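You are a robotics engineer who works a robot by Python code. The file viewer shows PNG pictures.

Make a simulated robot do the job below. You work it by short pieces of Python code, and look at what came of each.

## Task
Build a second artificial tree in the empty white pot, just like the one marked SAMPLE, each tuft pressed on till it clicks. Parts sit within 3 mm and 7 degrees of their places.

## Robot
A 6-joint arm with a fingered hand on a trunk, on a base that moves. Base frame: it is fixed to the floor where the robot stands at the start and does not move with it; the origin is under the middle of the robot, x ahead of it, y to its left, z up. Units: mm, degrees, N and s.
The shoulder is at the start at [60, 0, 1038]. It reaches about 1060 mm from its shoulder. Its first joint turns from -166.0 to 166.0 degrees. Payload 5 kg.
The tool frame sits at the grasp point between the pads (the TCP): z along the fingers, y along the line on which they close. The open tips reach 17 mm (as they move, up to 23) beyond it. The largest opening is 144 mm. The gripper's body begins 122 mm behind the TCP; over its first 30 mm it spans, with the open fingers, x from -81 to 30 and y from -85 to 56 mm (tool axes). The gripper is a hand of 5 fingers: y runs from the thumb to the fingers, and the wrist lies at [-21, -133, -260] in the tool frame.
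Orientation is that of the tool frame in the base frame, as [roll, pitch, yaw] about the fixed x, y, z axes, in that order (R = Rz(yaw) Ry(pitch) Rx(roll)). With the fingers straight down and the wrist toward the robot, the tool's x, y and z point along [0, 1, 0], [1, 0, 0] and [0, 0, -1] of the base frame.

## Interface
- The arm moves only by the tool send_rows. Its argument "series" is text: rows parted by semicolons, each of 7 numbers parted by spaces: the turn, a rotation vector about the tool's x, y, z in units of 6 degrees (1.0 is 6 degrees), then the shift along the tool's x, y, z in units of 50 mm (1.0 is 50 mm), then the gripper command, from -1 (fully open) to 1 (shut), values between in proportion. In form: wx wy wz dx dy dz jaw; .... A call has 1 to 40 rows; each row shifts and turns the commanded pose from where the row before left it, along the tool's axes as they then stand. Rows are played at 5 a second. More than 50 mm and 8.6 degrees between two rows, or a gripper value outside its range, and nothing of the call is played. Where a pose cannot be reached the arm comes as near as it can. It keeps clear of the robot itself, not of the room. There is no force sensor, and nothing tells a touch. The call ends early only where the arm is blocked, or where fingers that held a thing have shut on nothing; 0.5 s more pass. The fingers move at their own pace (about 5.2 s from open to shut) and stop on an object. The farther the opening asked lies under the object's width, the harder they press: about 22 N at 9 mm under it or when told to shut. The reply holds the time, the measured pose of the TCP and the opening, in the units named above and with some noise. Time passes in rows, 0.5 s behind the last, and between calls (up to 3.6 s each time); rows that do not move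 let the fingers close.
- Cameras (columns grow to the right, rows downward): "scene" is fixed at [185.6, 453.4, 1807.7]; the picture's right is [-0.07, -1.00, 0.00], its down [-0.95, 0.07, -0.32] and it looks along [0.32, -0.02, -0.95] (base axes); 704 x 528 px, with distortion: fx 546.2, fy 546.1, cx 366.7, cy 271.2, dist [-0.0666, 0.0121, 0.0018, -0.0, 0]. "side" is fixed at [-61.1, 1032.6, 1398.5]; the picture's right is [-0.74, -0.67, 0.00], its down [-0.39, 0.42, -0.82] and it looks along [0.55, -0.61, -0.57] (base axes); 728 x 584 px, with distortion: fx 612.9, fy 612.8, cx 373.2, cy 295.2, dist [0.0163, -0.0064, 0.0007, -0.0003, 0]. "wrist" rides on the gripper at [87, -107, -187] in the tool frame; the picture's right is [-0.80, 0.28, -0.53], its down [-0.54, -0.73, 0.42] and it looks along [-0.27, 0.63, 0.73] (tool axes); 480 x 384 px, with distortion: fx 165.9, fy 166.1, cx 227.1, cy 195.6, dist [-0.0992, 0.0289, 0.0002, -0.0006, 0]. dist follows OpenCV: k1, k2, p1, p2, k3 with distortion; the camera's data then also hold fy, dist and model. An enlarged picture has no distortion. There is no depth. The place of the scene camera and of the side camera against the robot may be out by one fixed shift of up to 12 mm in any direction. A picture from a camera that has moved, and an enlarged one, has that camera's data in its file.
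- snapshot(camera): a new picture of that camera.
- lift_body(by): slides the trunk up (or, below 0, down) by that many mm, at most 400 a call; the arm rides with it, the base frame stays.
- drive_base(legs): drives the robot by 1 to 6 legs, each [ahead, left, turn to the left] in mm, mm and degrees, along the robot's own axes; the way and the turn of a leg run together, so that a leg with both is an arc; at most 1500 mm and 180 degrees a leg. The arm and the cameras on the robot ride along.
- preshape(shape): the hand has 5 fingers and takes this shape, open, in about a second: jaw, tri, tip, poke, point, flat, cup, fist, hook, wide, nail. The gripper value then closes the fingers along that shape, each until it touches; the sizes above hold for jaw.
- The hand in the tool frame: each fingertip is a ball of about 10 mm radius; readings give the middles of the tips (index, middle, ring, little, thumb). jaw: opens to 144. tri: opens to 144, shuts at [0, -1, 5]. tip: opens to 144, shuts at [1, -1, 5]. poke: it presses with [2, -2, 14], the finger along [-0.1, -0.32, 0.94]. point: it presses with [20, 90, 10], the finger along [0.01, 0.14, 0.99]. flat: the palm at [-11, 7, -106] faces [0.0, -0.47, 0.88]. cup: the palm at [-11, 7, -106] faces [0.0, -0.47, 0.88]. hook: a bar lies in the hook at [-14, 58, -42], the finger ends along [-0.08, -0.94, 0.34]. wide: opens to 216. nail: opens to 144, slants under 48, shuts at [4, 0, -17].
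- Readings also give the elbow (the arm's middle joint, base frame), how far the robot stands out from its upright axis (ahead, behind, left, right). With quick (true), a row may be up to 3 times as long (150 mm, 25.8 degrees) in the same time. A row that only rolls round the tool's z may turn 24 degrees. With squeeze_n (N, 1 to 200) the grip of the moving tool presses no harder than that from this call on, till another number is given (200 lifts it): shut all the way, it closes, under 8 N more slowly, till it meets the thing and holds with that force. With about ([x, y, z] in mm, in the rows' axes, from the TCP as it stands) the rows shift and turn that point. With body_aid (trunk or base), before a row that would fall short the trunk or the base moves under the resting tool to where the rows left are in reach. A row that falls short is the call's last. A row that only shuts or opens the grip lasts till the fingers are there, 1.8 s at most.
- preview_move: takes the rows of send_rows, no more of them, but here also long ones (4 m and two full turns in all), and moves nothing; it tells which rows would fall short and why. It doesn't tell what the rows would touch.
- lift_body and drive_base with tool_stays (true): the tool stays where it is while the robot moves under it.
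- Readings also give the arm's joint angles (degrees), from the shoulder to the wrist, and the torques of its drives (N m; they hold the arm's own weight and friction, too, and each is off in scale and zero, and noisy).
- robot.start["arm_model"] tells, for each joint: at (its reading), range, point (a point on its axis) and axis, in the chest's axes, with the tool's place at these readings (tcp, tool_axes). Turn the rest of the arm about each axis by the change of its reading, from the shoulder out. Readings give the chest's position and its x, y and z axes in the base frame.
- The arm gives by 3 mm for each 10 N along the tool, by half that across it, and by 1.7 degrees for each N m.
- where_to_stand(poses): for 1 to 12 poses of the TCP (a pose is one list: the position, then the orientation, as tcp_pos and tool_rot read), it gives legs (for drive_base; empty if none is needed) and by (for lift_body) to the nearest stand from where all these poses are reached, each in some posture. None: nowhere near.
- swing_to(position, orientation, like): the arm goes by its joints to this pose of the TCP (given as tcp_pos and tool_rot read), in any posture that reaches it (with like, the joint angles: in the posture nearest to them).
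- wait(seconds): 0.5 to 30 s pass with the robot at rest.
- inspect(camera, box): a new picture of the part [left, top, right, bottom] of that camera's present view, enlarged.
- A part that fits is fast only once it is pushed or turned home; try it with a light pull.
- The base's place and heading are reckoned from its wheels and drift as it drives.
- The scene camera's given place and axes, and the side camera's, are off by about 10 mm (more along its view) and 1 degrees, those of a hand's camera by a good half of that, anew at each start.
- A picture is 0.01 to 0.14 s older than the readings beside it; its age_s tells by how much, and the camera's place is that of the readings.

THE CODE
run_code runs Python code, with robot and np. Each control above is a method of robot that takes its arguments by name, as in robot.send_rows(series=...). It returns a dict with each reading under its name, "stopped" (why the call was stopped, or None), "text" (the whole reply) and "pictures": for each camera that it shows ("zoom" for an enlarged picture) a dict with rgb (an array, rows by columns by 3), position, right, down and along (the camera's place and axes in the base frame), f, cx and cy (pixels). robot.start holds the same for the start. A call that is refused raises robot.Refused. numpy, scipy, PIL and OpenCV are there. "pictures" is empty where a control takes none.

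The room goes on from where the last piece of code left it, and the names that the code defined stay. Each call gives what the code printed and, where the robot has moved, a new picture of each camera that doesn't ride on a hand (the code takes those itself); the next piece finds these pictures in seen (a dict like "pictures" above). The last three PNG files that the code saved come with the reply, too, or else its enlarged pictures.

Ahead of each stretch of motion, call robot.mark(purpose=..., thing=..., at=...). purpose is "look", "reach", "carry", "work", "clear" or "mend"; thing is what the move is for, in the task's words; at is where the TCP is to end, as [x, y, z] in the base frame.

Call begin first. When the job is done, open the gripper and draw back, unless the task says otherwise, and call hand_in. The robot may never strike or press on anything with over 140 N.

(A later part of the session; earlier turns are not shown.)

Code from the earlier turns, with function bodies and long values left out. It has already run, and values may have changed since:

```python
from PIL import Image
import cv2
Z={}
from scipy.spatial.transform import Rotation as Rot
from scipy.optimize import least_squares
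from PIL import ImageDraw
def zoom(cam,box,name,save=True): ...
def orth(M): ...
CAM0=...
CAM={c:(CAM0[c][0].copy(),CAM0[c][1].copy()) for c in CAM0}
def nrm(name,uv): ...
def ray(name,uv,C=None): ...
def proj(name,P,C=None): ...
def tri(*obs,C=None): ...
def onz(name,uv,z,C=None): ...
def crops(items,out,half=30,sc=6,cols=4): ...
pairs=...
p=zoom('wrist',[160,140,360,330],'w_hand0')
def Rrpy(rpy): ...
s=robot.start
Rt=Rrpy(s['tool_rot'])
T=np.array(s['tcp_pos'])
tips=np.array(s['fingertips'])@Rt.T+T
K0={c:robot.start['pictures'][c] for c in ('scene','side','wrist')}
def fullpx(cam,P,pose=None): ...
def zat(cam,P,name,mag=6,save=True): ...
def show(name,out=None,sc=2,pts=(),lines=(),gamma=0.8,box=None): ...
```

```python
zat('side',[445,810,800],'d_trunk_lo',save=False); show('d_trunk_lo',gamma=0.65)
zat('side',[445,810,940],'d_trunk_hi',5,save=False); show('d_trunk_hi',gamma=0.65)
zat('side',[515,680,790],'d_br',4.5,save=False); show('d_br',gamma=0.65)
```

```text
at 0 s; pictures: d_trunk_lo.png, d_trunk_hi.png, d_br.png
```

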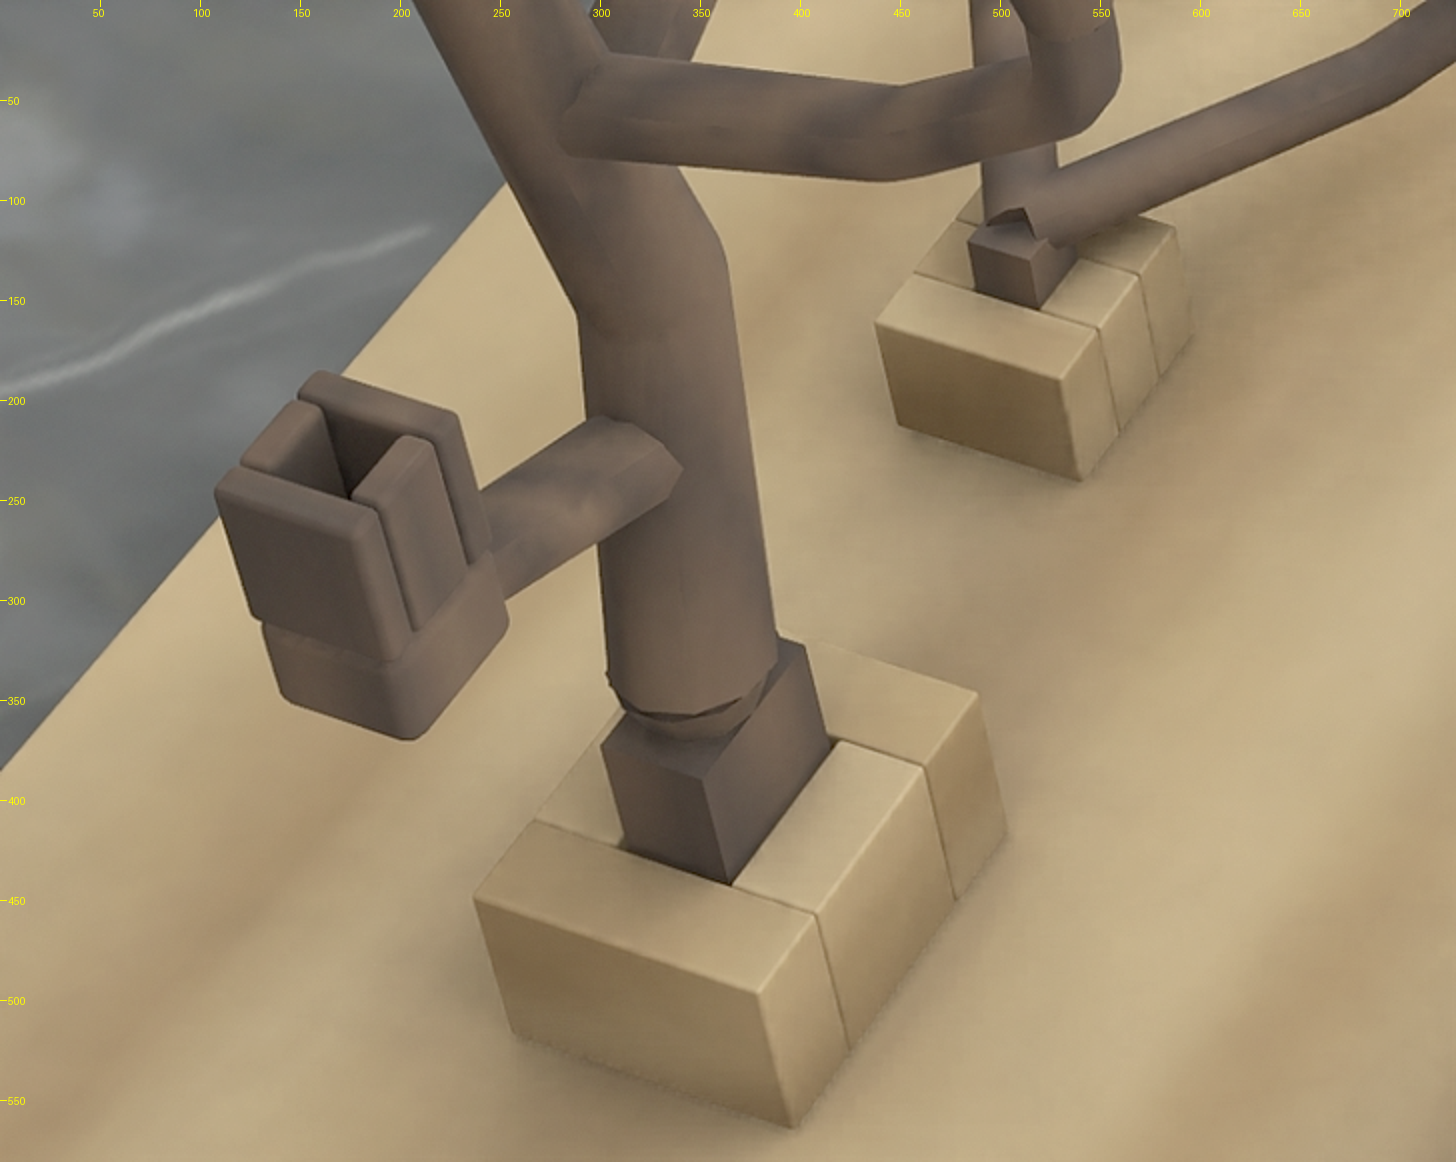

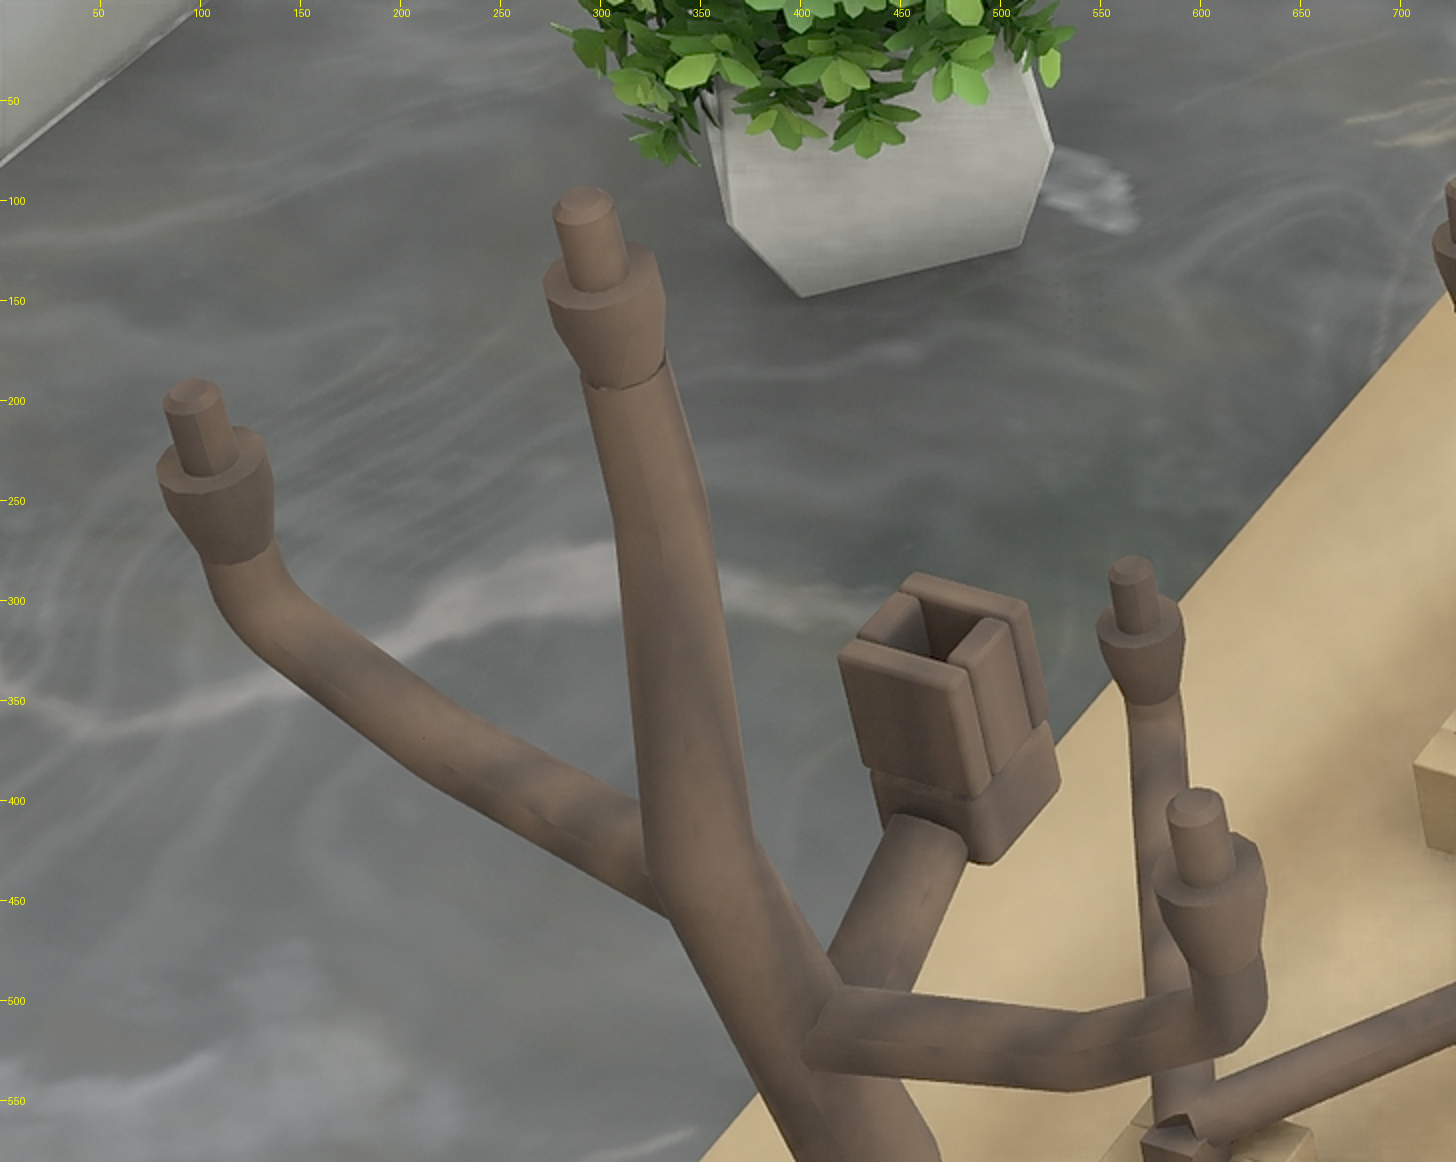

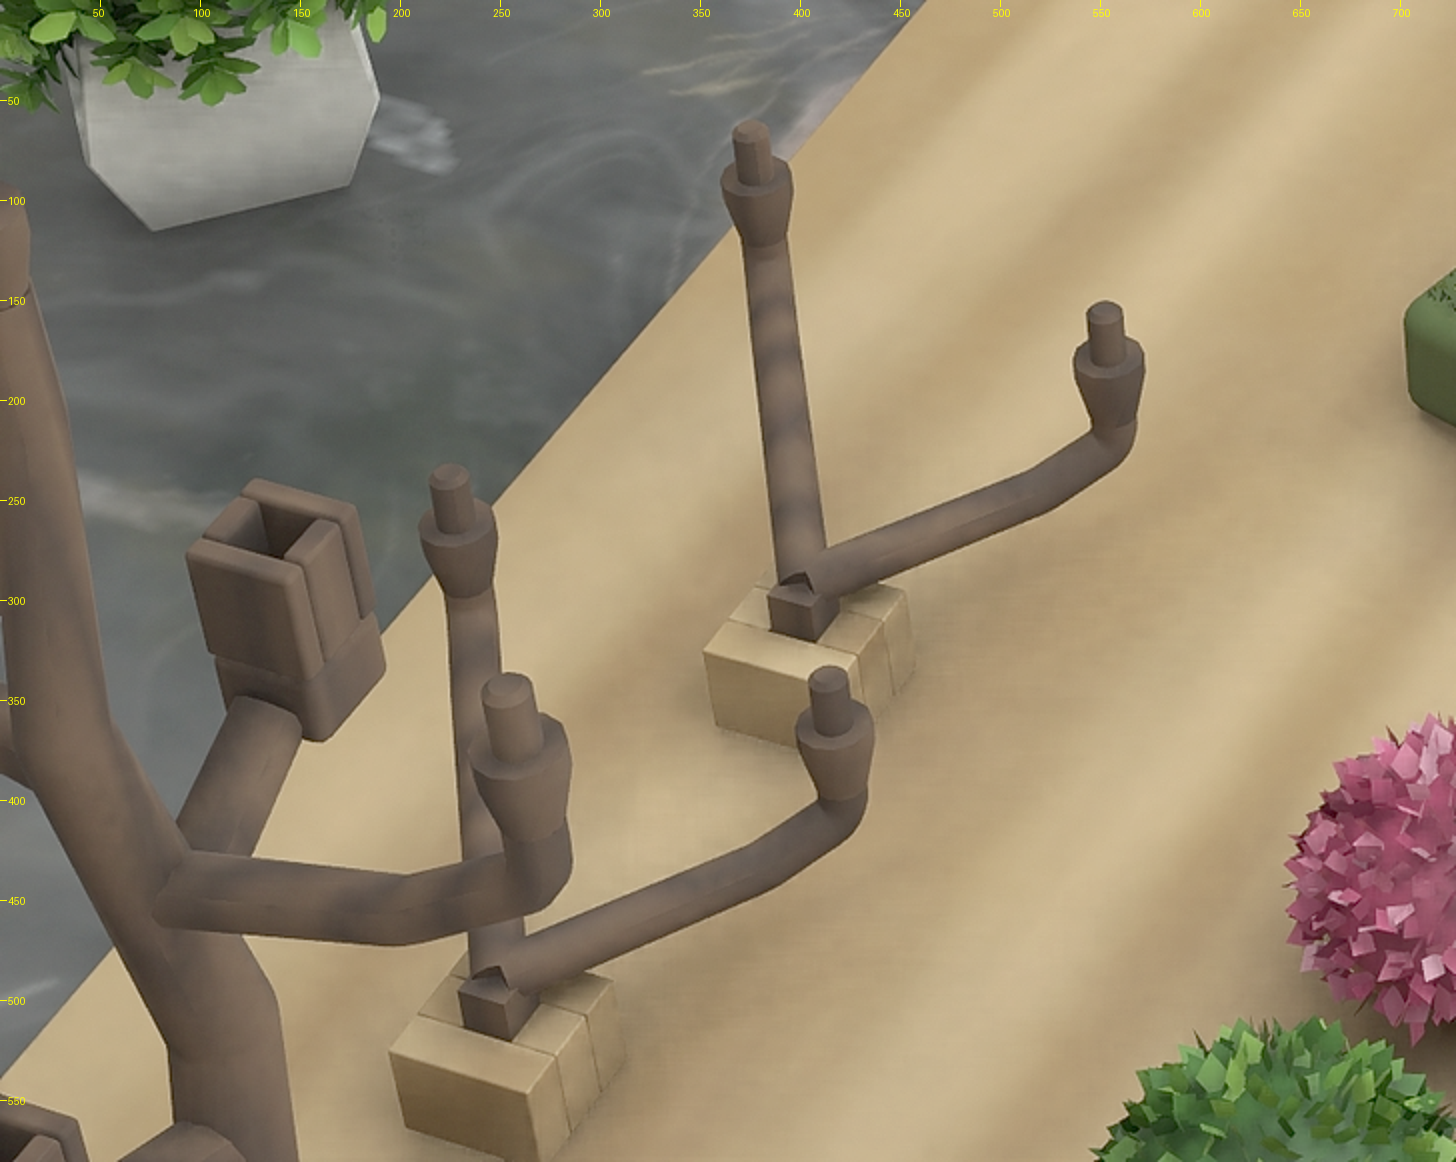

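```python
zat('scene',[450,810,880],'s_trunk2',save=False); show('s_trunk2',gamma=0.65)
show('s_br',gamma=0.65)
zat('scene',[828,365,930],'s_smp_top',5,save=False); show('s_smp_top')
```

```text
at 0 s; pictures: s_trunk2.png, s_br.png, s_smp_top.png
```

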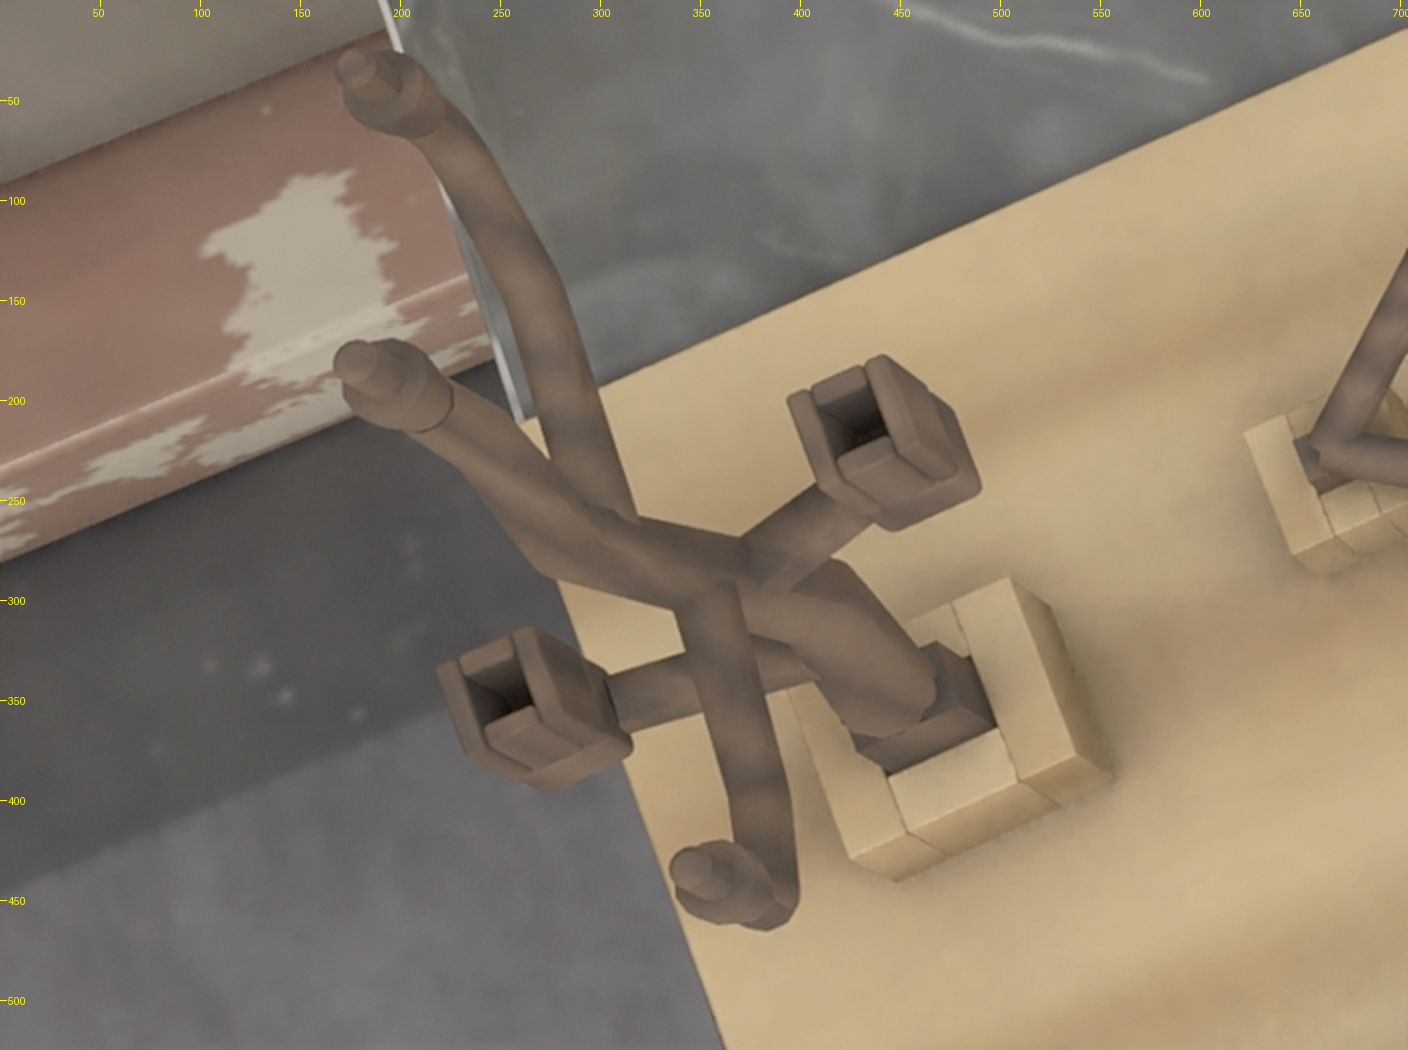

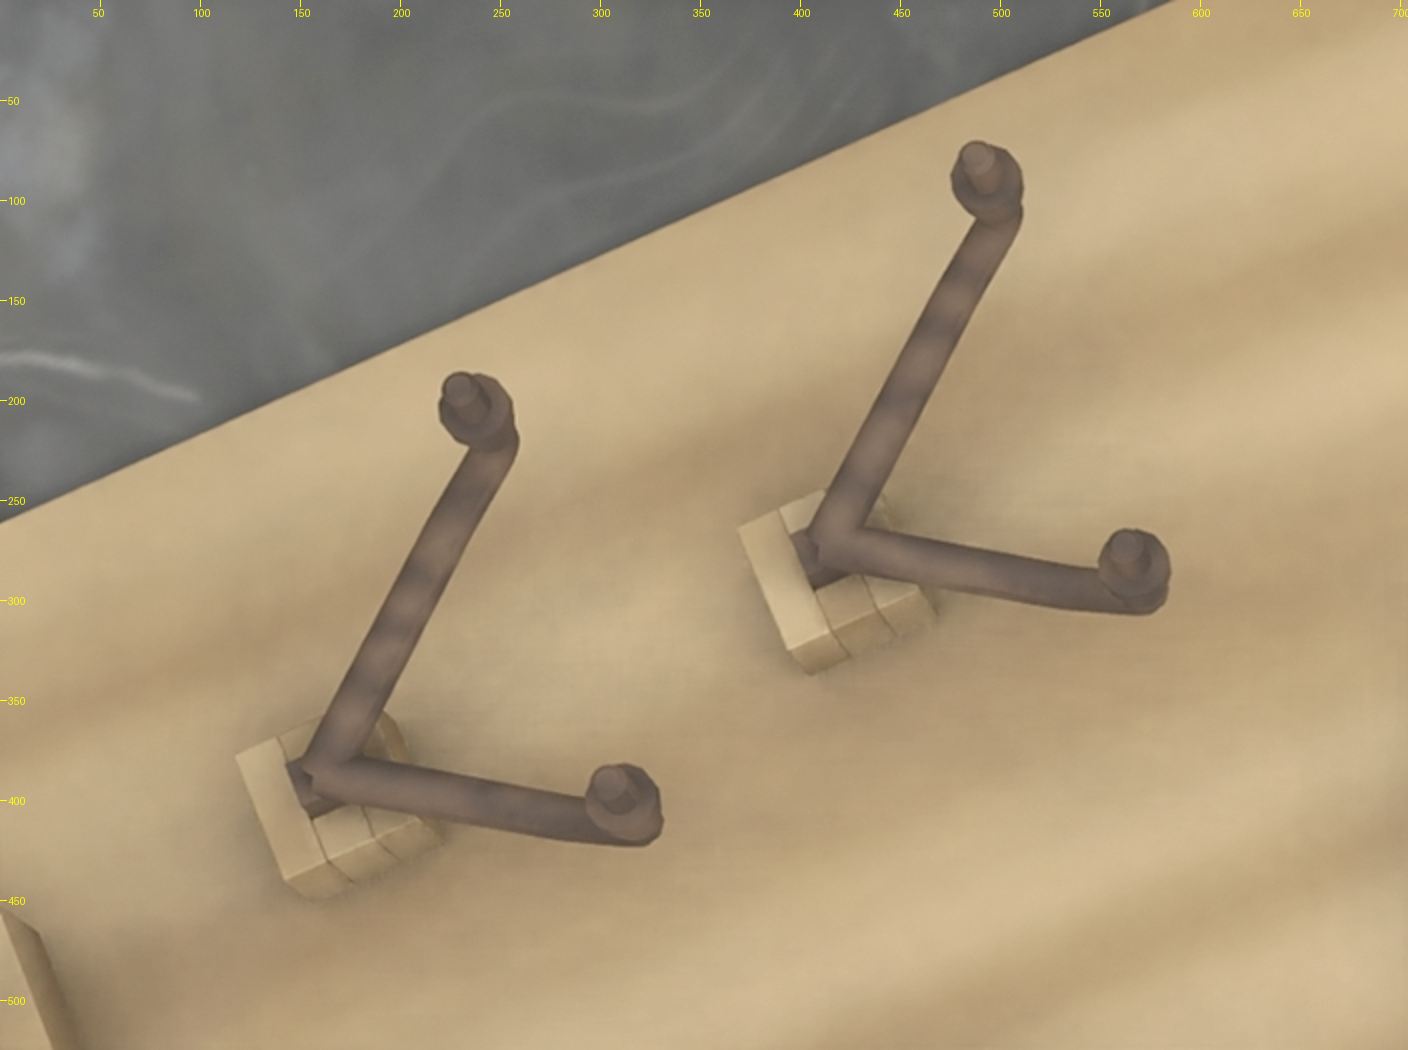

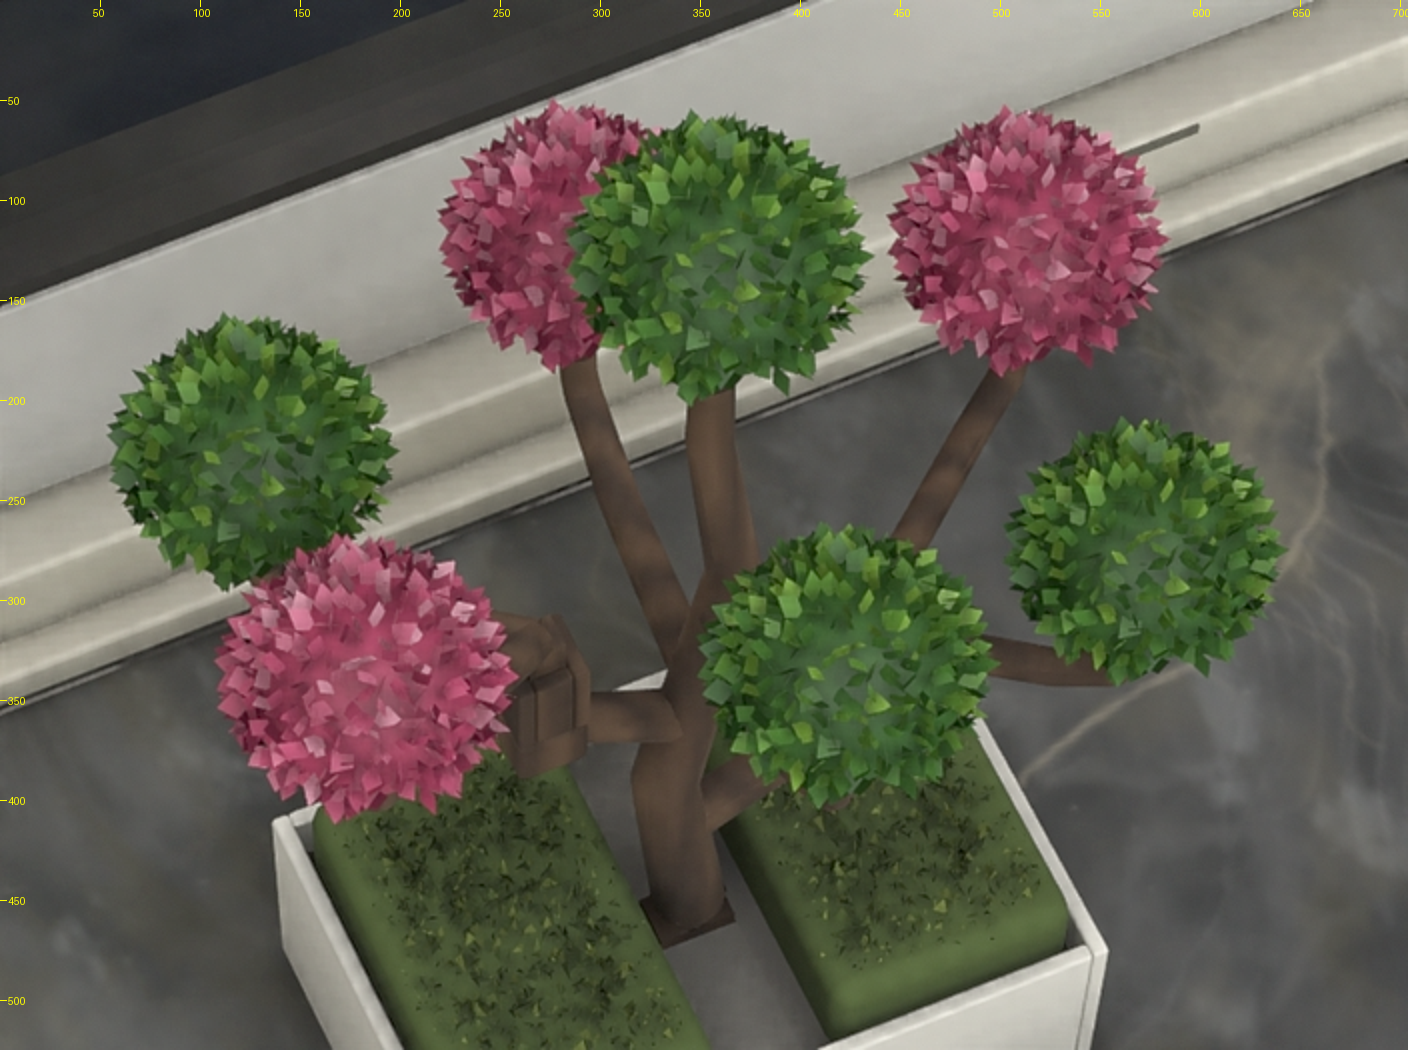

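```python
show('s_pot',gamma=0.9); show('d_pot',gamma=0.9)
p=zoom('side',[290,60,360,130],'d_sign')
```

```text
at 0 s; pictures: s_pot.png, d_pot.png, d_sign.png
```

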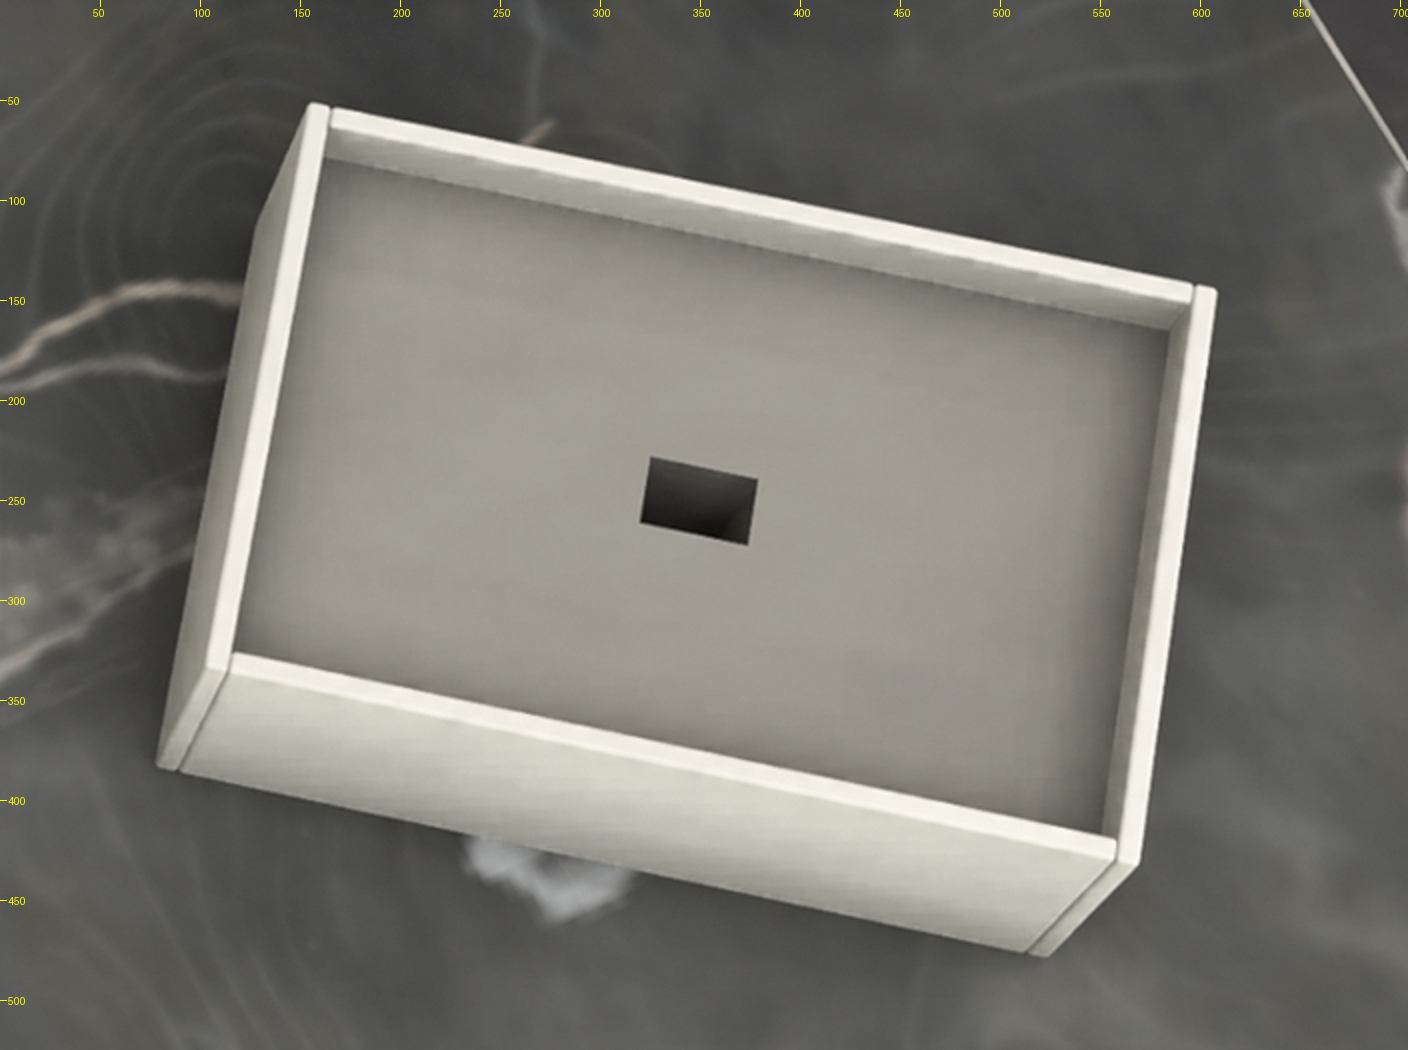

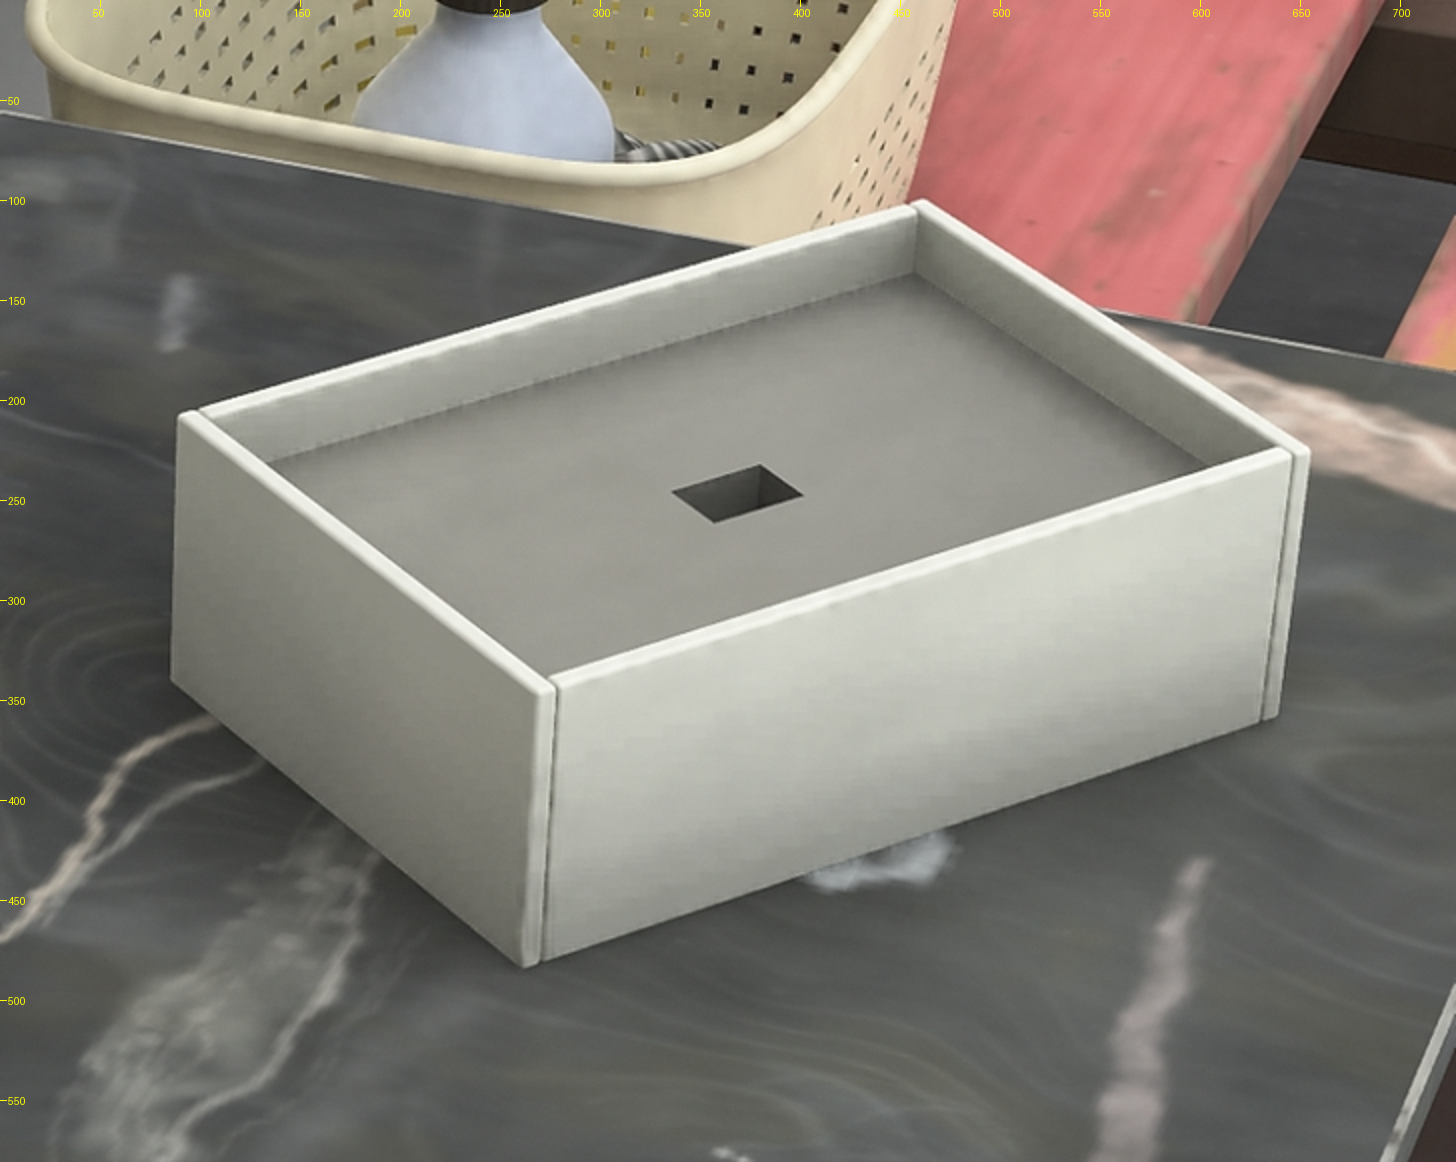

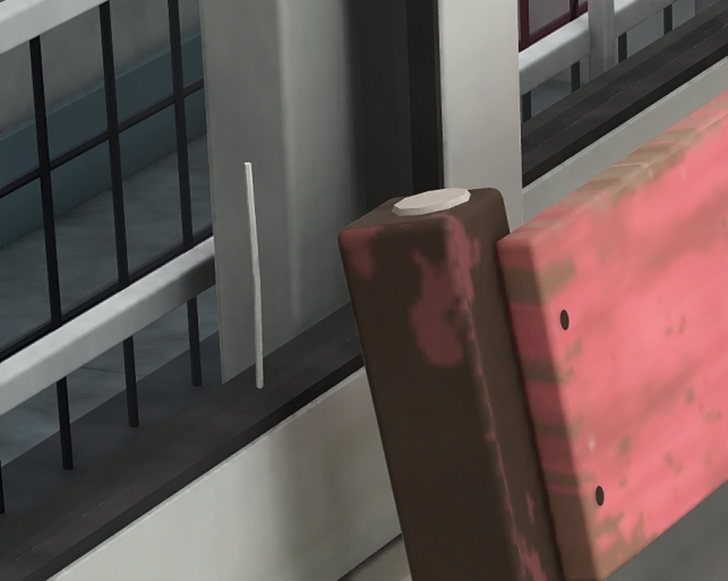

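```python
h=lambda u,v:(u/2-.25,v/2-.25)
F={
'hA':[('s_pot',h(651,456.5)),('d_pot',h(670.5,491.5))],
'hB':[('s_pot',h(758,478.5)),('d_pot',h(760.5,464.5))],
'hC':[('s_pot',h(748,545.5)),('d_pot',h(804,495))],
'hD':[('s_pot',h(639.5,522.5)),('d_pot',h(714,522.5))],
'flB':[('s_pot',h(1169,330)),('d_pot',h(914,272))],
'potA':[('s_pot',h(310,101)),('d_pot',h(177,414))],
'potB':[('s_pot',h(1218,288)),('d_pot',h(923,198))],
'potC':[('s_pot',h(1140,866)),('d_pot',h(1311,450))],
'potD':[('s_pot',h(205,669)),('d_pot',h(538,692))],
'potDb':[('s_pot',h(155,767)),('d_pot',h(526,969))],
'potCb':[('s_pot',h(1048,958)),('d_pot',h(1279,716))],
'smA':[('s_smp_pot',h(209,439)),('d_smp_pot',h(201,715))],
'smD':[('s_smp_pot',h(441,903)),('d_smp_pot',h(773,843))],
'smC':[('s_smp_pot',h(1228,596)),('d_smp_pot',h(1229,417))],
'smAb':[('s_smp_pot',h(222,595)),('d_smp_pot',h(244,987))],
'smDb':[('s_smp_pot',h(444,1045)),('d_smp_pot',h(802,1119))],
'smCb':[('s_smp_pot',h(1201,746)),('d_smp_pot',h(1246,680))],
'tbNL':[('s_trunk2',h(850,858)),('d_trunk_lo',h(759,993))],
'tbNR':[('s_trunk2',h(1076,755)),('d_trunk_lo',h(977,692))],
'tbs1':[('s_trunk2',h(907,832)),('d_trunk_lo',h(817,913))],
'tbs2':[('s_trunk2',h(1019,782)),('d_trunk_lo',h(924,766))],
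'tbs3':[('s_trunk2',h(888,778)),('d_trunk_lo',h(732,885))],
'tbs4':[('s_trunk2',h(998,728)),('d_trunk_lo',h(838,739))],
'tbNLb':[('s_trunk2',h(896,882)),('d_trunk_lo',h(795,1129))],
'tbNRb':[('s_trunk2',h(1116,781)),('d_trunk_lo',h(1007,835))],
'ttop':[('s_trunk2',h(353,358)),('d_trunk_hi',h(582,201))],
'tfar':[('s_trunk2',h(353,65)),('d_trunk_hi',h(190,392))],
'tnear':[('s_trunk2',h(688,865)),('d_trunk_hi',h(1194,802))],
'b1FL':[('s_br',h(235,756)),('d_trunk_lo',h(875,322))],
'b1NL':[('s_br',h(285,881)),('d_trunk_lo',h(1061,379))],
'b1s1':[('s_br',h(328,862)),('d_trunk_lo',h(1098,328))],
'b1s2':[('s_br',h(376,840)),('d_trunk_lo',h(1140,275))],
'b1NR':[('s_br',h(419,821)),('d_trunk_lo',h(1175,227))],
'b2FL':[('s_br',h(737,528)),('d_br',h(703,651))],
'b2s1':[('s_br',h(831,630)),('d_br',h(857,654))],
'b2s2':[('s_br',h(877,609)),('d_br',h(882,619))],
'b2NR':[('s_br',h(919,590)),('d_br',h(905,590))],
'b1far':[('s_br',h(459,386)),('d_br',h(449,474))],
'b1near':[('s_br',h(607,781)),('d_br',h(829,677))],
'b2far':[('s_br',h(976,156)),('d_br',h(750,130))],
'b2near':[('s_br',h(1126,544)),('d_br',h(1105,311))],
}
LEVEL=[['hA','hB','hC','hD','flB'],['potA','potB','potC','potD','smA','smD','smC'],['potDb','potCb','smAb','smDb','smCb'],['tbNL','tbNR','tbs1','tbs2','tbs3','tbs4'],['b1FL','b1NL','b1s1','b1s2','b1NR','b2FL','b2s1','b2s2','b2NR']]
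def mkC(x):
    C={}
    for i,c in enumerate(('scene','side')):
        C[c]=(CAM0[c][0]+x[6*i:6*i+3]+x[12:15],CAM0[c][1]@Rot.from_rotvec(np.radians(x[6*i+3:6*i+6])).as_matrix().T)
    return C
TIE=[('d_hand0',(152,318),tips[0]),('d_hand0',(598,516),tips[4]),('s_hand0',(512,208),tips[3])]
def res(x):
    C=mkC(x); r=[];P={}
    for k,ob in F.items():
        P[k]=tri(*ob,C=C)[0]
        for n,uv in ob: r+=list((proj(n,P[k],C)-uv)/0.7)
    for L in LEVEL:
        z=np.array([P[k][2] for k in L]); r+=list((z-z.mean())/0.3)
    for a in('potD','potC','smA','smD','smC','tbNL'):
        r+=list((P[a]-P[a+'b'])[:2]/0.4)
    r.append((np.linalg.norm(P['potD']-P['potC'])-np.linalg.norm(P['smD']-P['smC']))/.5)
    r.append((np.linalg.norm(P['potD']-P['potA'])-np.linalg.norm(P['smD']-P['smA']))/.5)
    for n,uv,Q in TIE[:2]: r+=list((proj(n,Q,C)-uv)/5)
    r+=list(x[0:3]/7)+list(x[3:6]/.6)+list(x[6:9]/7)+list(x[9:12]/.6)+list(x[12:15]/6)
    return np.array(r)
sol=least_squares(res,np.zeros(15),loss='soft_l1',f_scale=2)
print(sol.x,sol.cost)
C=mkC(sol.x)
for k,ob in F.items(): 
    P,e=tri(*ob,C=C); print(k,P,round(e,2))
for n,uv,Q in TIE: print(proj(n,Q,C),uv)
print(proj('s_hand0',tips,C))
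```

```text
[-9.23  1.3   3.64  0.73  0.16  0.22  0.1  -0.33 -2.16 -0.07 -0.07  0.16 -6.31  0.72  1.01] 27.796522312838327
hA [553.62 164.42 806.34] 0.04
hB [548.29 147.19 806.38] 0.08
hC [536.6  150.75 806.46] 0.03
hD [541.94 168.1  806.49] 0.01
flB [569.88  74.42 806.49] 0.1
potA [617.18 215.39 817.96] 0.05
potB [572.46  69.41 817.89] 0.11
potC [473.1   99.58 817.57] 0.17
potD [517.37 246.03 818.33] 0.23
potDb [517.43 245.86 767.67] 0.34
potCb [473.03  99.81 767.42] 0.07
smA [825.9  470.96 817.92] 0.04
smD [728.88 435.31 817.67] 0.29
smC [779.72 291.93 818.4 ] 0.02
smAb [825.32 471.21 767.52] 0.13
smDb [728.12 435.8  767.47] 0.07
smCb [779.8  291.82 767.24] 0.04
tbNL [397.68 836.46 796.12] 0.05
tbNR [412.23 800.34 796.38] 0.07
tbs1 [401.25 827.25 796.47] 0.06
tbs2 [408.39 809.47 796.4 ] 0.08
tbs3 [410.5  830.89 796.21] 0.03
tbs4 [417.67 813.32 796.34] 0.1
tbNLb [397.76 836.5  774.9 ] 0.17
tbNRb [412.37 800.79 774.36] 0.2
ttop [ 420.66  824.21 1012.18] 0.02
tfar [477.2  847.28 969.05] 0.01
tnear [364.   801.41 949.3 ] 0.02
b1FL [466.28 776.19 791.24] 0.02
b1NL [444.62 767.43 791.3 ] 0.05
b1s1 [447.32 760.49 791.53] 0.13
b1s2 [450.47 752.75 791.31] 0.05
b1NR [453.28 745.88 791.27] 0.16
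b2FL [499.68 694.16 791.17] 0.03
b2s1 [480.83 678.46 791.6 ] 0.03
b2s2 [483.89 670.88 791.81] 0.1
b2NR [486.75 663.99 791.49] 0.07
b1far [509.26 725.93 843.8 ] 0.12
b1near [447.27 705.69 828.03] 0.15
b2far [542.44 643.94 843.61] 0.01
b2near [480.72 623.47 827.78] 0.05
[148.73 321.11] (152, 318)
[601.77 513.75] (598, 516)
[516.53 188.33] (512, 208)
[[240.21 199.24]
 [338.17 189.39]
 [430.24 178.23]
 [516.53 188.33]
 [302.42 959.1 ]]
at 0 s; pictures: none, as the robot has not moved
```

```python
XC=sol.x.copy(); CAM=mkC(XC)
def rays(name,uv):
    p=Z[name]; pos,R=p['pose'] if 'pose' in p else CAM[p['cam']]
    uv=np.asarray(uv,float).reshape(-1,2)
    d=np.c_[(uv[:,0]-p['cx'])/p['f'],(uv[:,1]-p['cy'])/p['f'],np.ones(len(uv))]@R
    return pos,d/np.linalg.norm(d,axis=1)[:,None]
def sdf_box(q,hs,r):
    a=np.abs(q)-(np.asarray(hs)-r)
    return np.linalg.norm(np.maximum(a,0),axis=-1)+np.minimum(a.max(-1),0)-r
def raymin(o,d,c,R,f,span=90):
    ol=(o-c)@R; dl=d@R; t0=-(dl@ol); lo=t0-span; hi=t0+span
    for i in range(34):
        m1=lo+(hi-lo)*.382; m2=lo+(hi-lo)*.618
        k=f(ol+dl*m1[:,None])<f(ol+dl*m2[:,None])
        hi=np.where(k,m2,hi); lo=np.where(k,lo,m1)
    return f(ol+dl*((lo+hi)/2)[:,None])
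def greenmask(name,th=0.06):
    a=cv2.GaussianBlur(Z[name]['rgb'].astype(np.float32),(0,0),0.7)
    return ((a[...,1]-np.maximum(a[...,0],a[...,2]))/(a[...,1]+6)>th).astype(np.uint8)
def contour(mask,seed):
    mask=cv2.morphologyEx(mask,cv2.MORPH_CLOSE,np.ones((3,3),np.uint8))
    cs,_=cv2.findContours(mask,cv2.RETR_EXTERNAL,cv2.CHAIN_APPROX_NONE)
    c=max(cs,key=lambda c:cv2.pointPolygonTest(c,(float(seed[0]),float(seed[1])),True))
    return c[:,0,:].astype(float)
Rz=lambda a:Rot.from_euler('z',a,degrees=True).as_matrix()
obs1=[('s_moss',contour(greenmask('s_moss',0.0),(260,120))[::4]),('d_moss',contour(greenmask('d_moss',0.02),(200,250))[::4])]
c=contour(greenmask('d_moss',0.03),(560,300)); c=c[~((c[:,0]<510)&(c[:,1]>385))]
obs2=[('s_moss',contour(greenmask('s_moss',0.0),(400,370))[::4]),('d_moss',c[::4])]
def fres(x):
    r=[]
    for ob,p in((obs1,x[0:3]),(obs2,x[3:6])):
        for n,uv in ob:
            o,d=rays(n,uv); r.append(raymin(o,d,np.array([p[0],p[1],x[6]]),Rz(p[2]),lambda q:sdf_box(q,x[7:10],x[10]))+0.15)
    return np.concatenate(r)
a=onz('s_moss',(260,110),800);b=onz('s_moss',(400,360),800)
s=least_squares(fres,[a[0],a[1],-86,b[0],b[1],-72,788,46,27,13,5],loss='cauchy',f_scale=0.4)
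print(s.x,np.median(np.abs(s.fun)))
PAD=s.x.copy()
def boxlines(c,R,hs):
    L=[]
    for ax in range(3):
        for s1 in(-1,1):
            for s2 in(-1,1):
                p=np.zeros((2,3)); p[:,ax]=[-1,1]; p[:,(ax+1)%3]=s1;p[:,(ax+2)%3]=s2
                L.append((p*hs)@R.T+c)
    return L
L=boxlines([*PAD[0:2],PAD[6]],Rz(PAD[2]),PAD[7:10])+boxlines([*PAD[3:5],PAD[6]],Rz(PAD[5]),PAD[7:10])
show('d_moss',lines=L,pts=obs1[1][1][::5],sc=1.5)
P={k:tri(*ob)[0] for k,ob in F.items()}
sc_=(P['smA']+P['smC'])/2; sy=np.degrees(np.arctan2(*(P['smD']-P['smC'])[[1,0]])); print(sc_,sy)
L=[]
for sg in(-1,1):
    L+=boxlines(np.array([sc_[0],sc_[1],806.4+PAD[9]])+Rz(sy)@[sg*42.5,0,0],Rz(sy-90),PAD[7:10])
show('s_smp_pot',lines=L,sc=1.5);show('d_smp_pot',lines=L,sc=1.5)
```

```text
[450.69 520.24 -84.95 356.6  476.49 -71.73 786.91  45.9   28.19  11.96   5.2 ] 0.12872756886329695
[802.81 381.44 818.16] 109.52418619976403
at 0 s; pictures: d_moss.png, s_smp_pot.png, d_smp_pot.png
```

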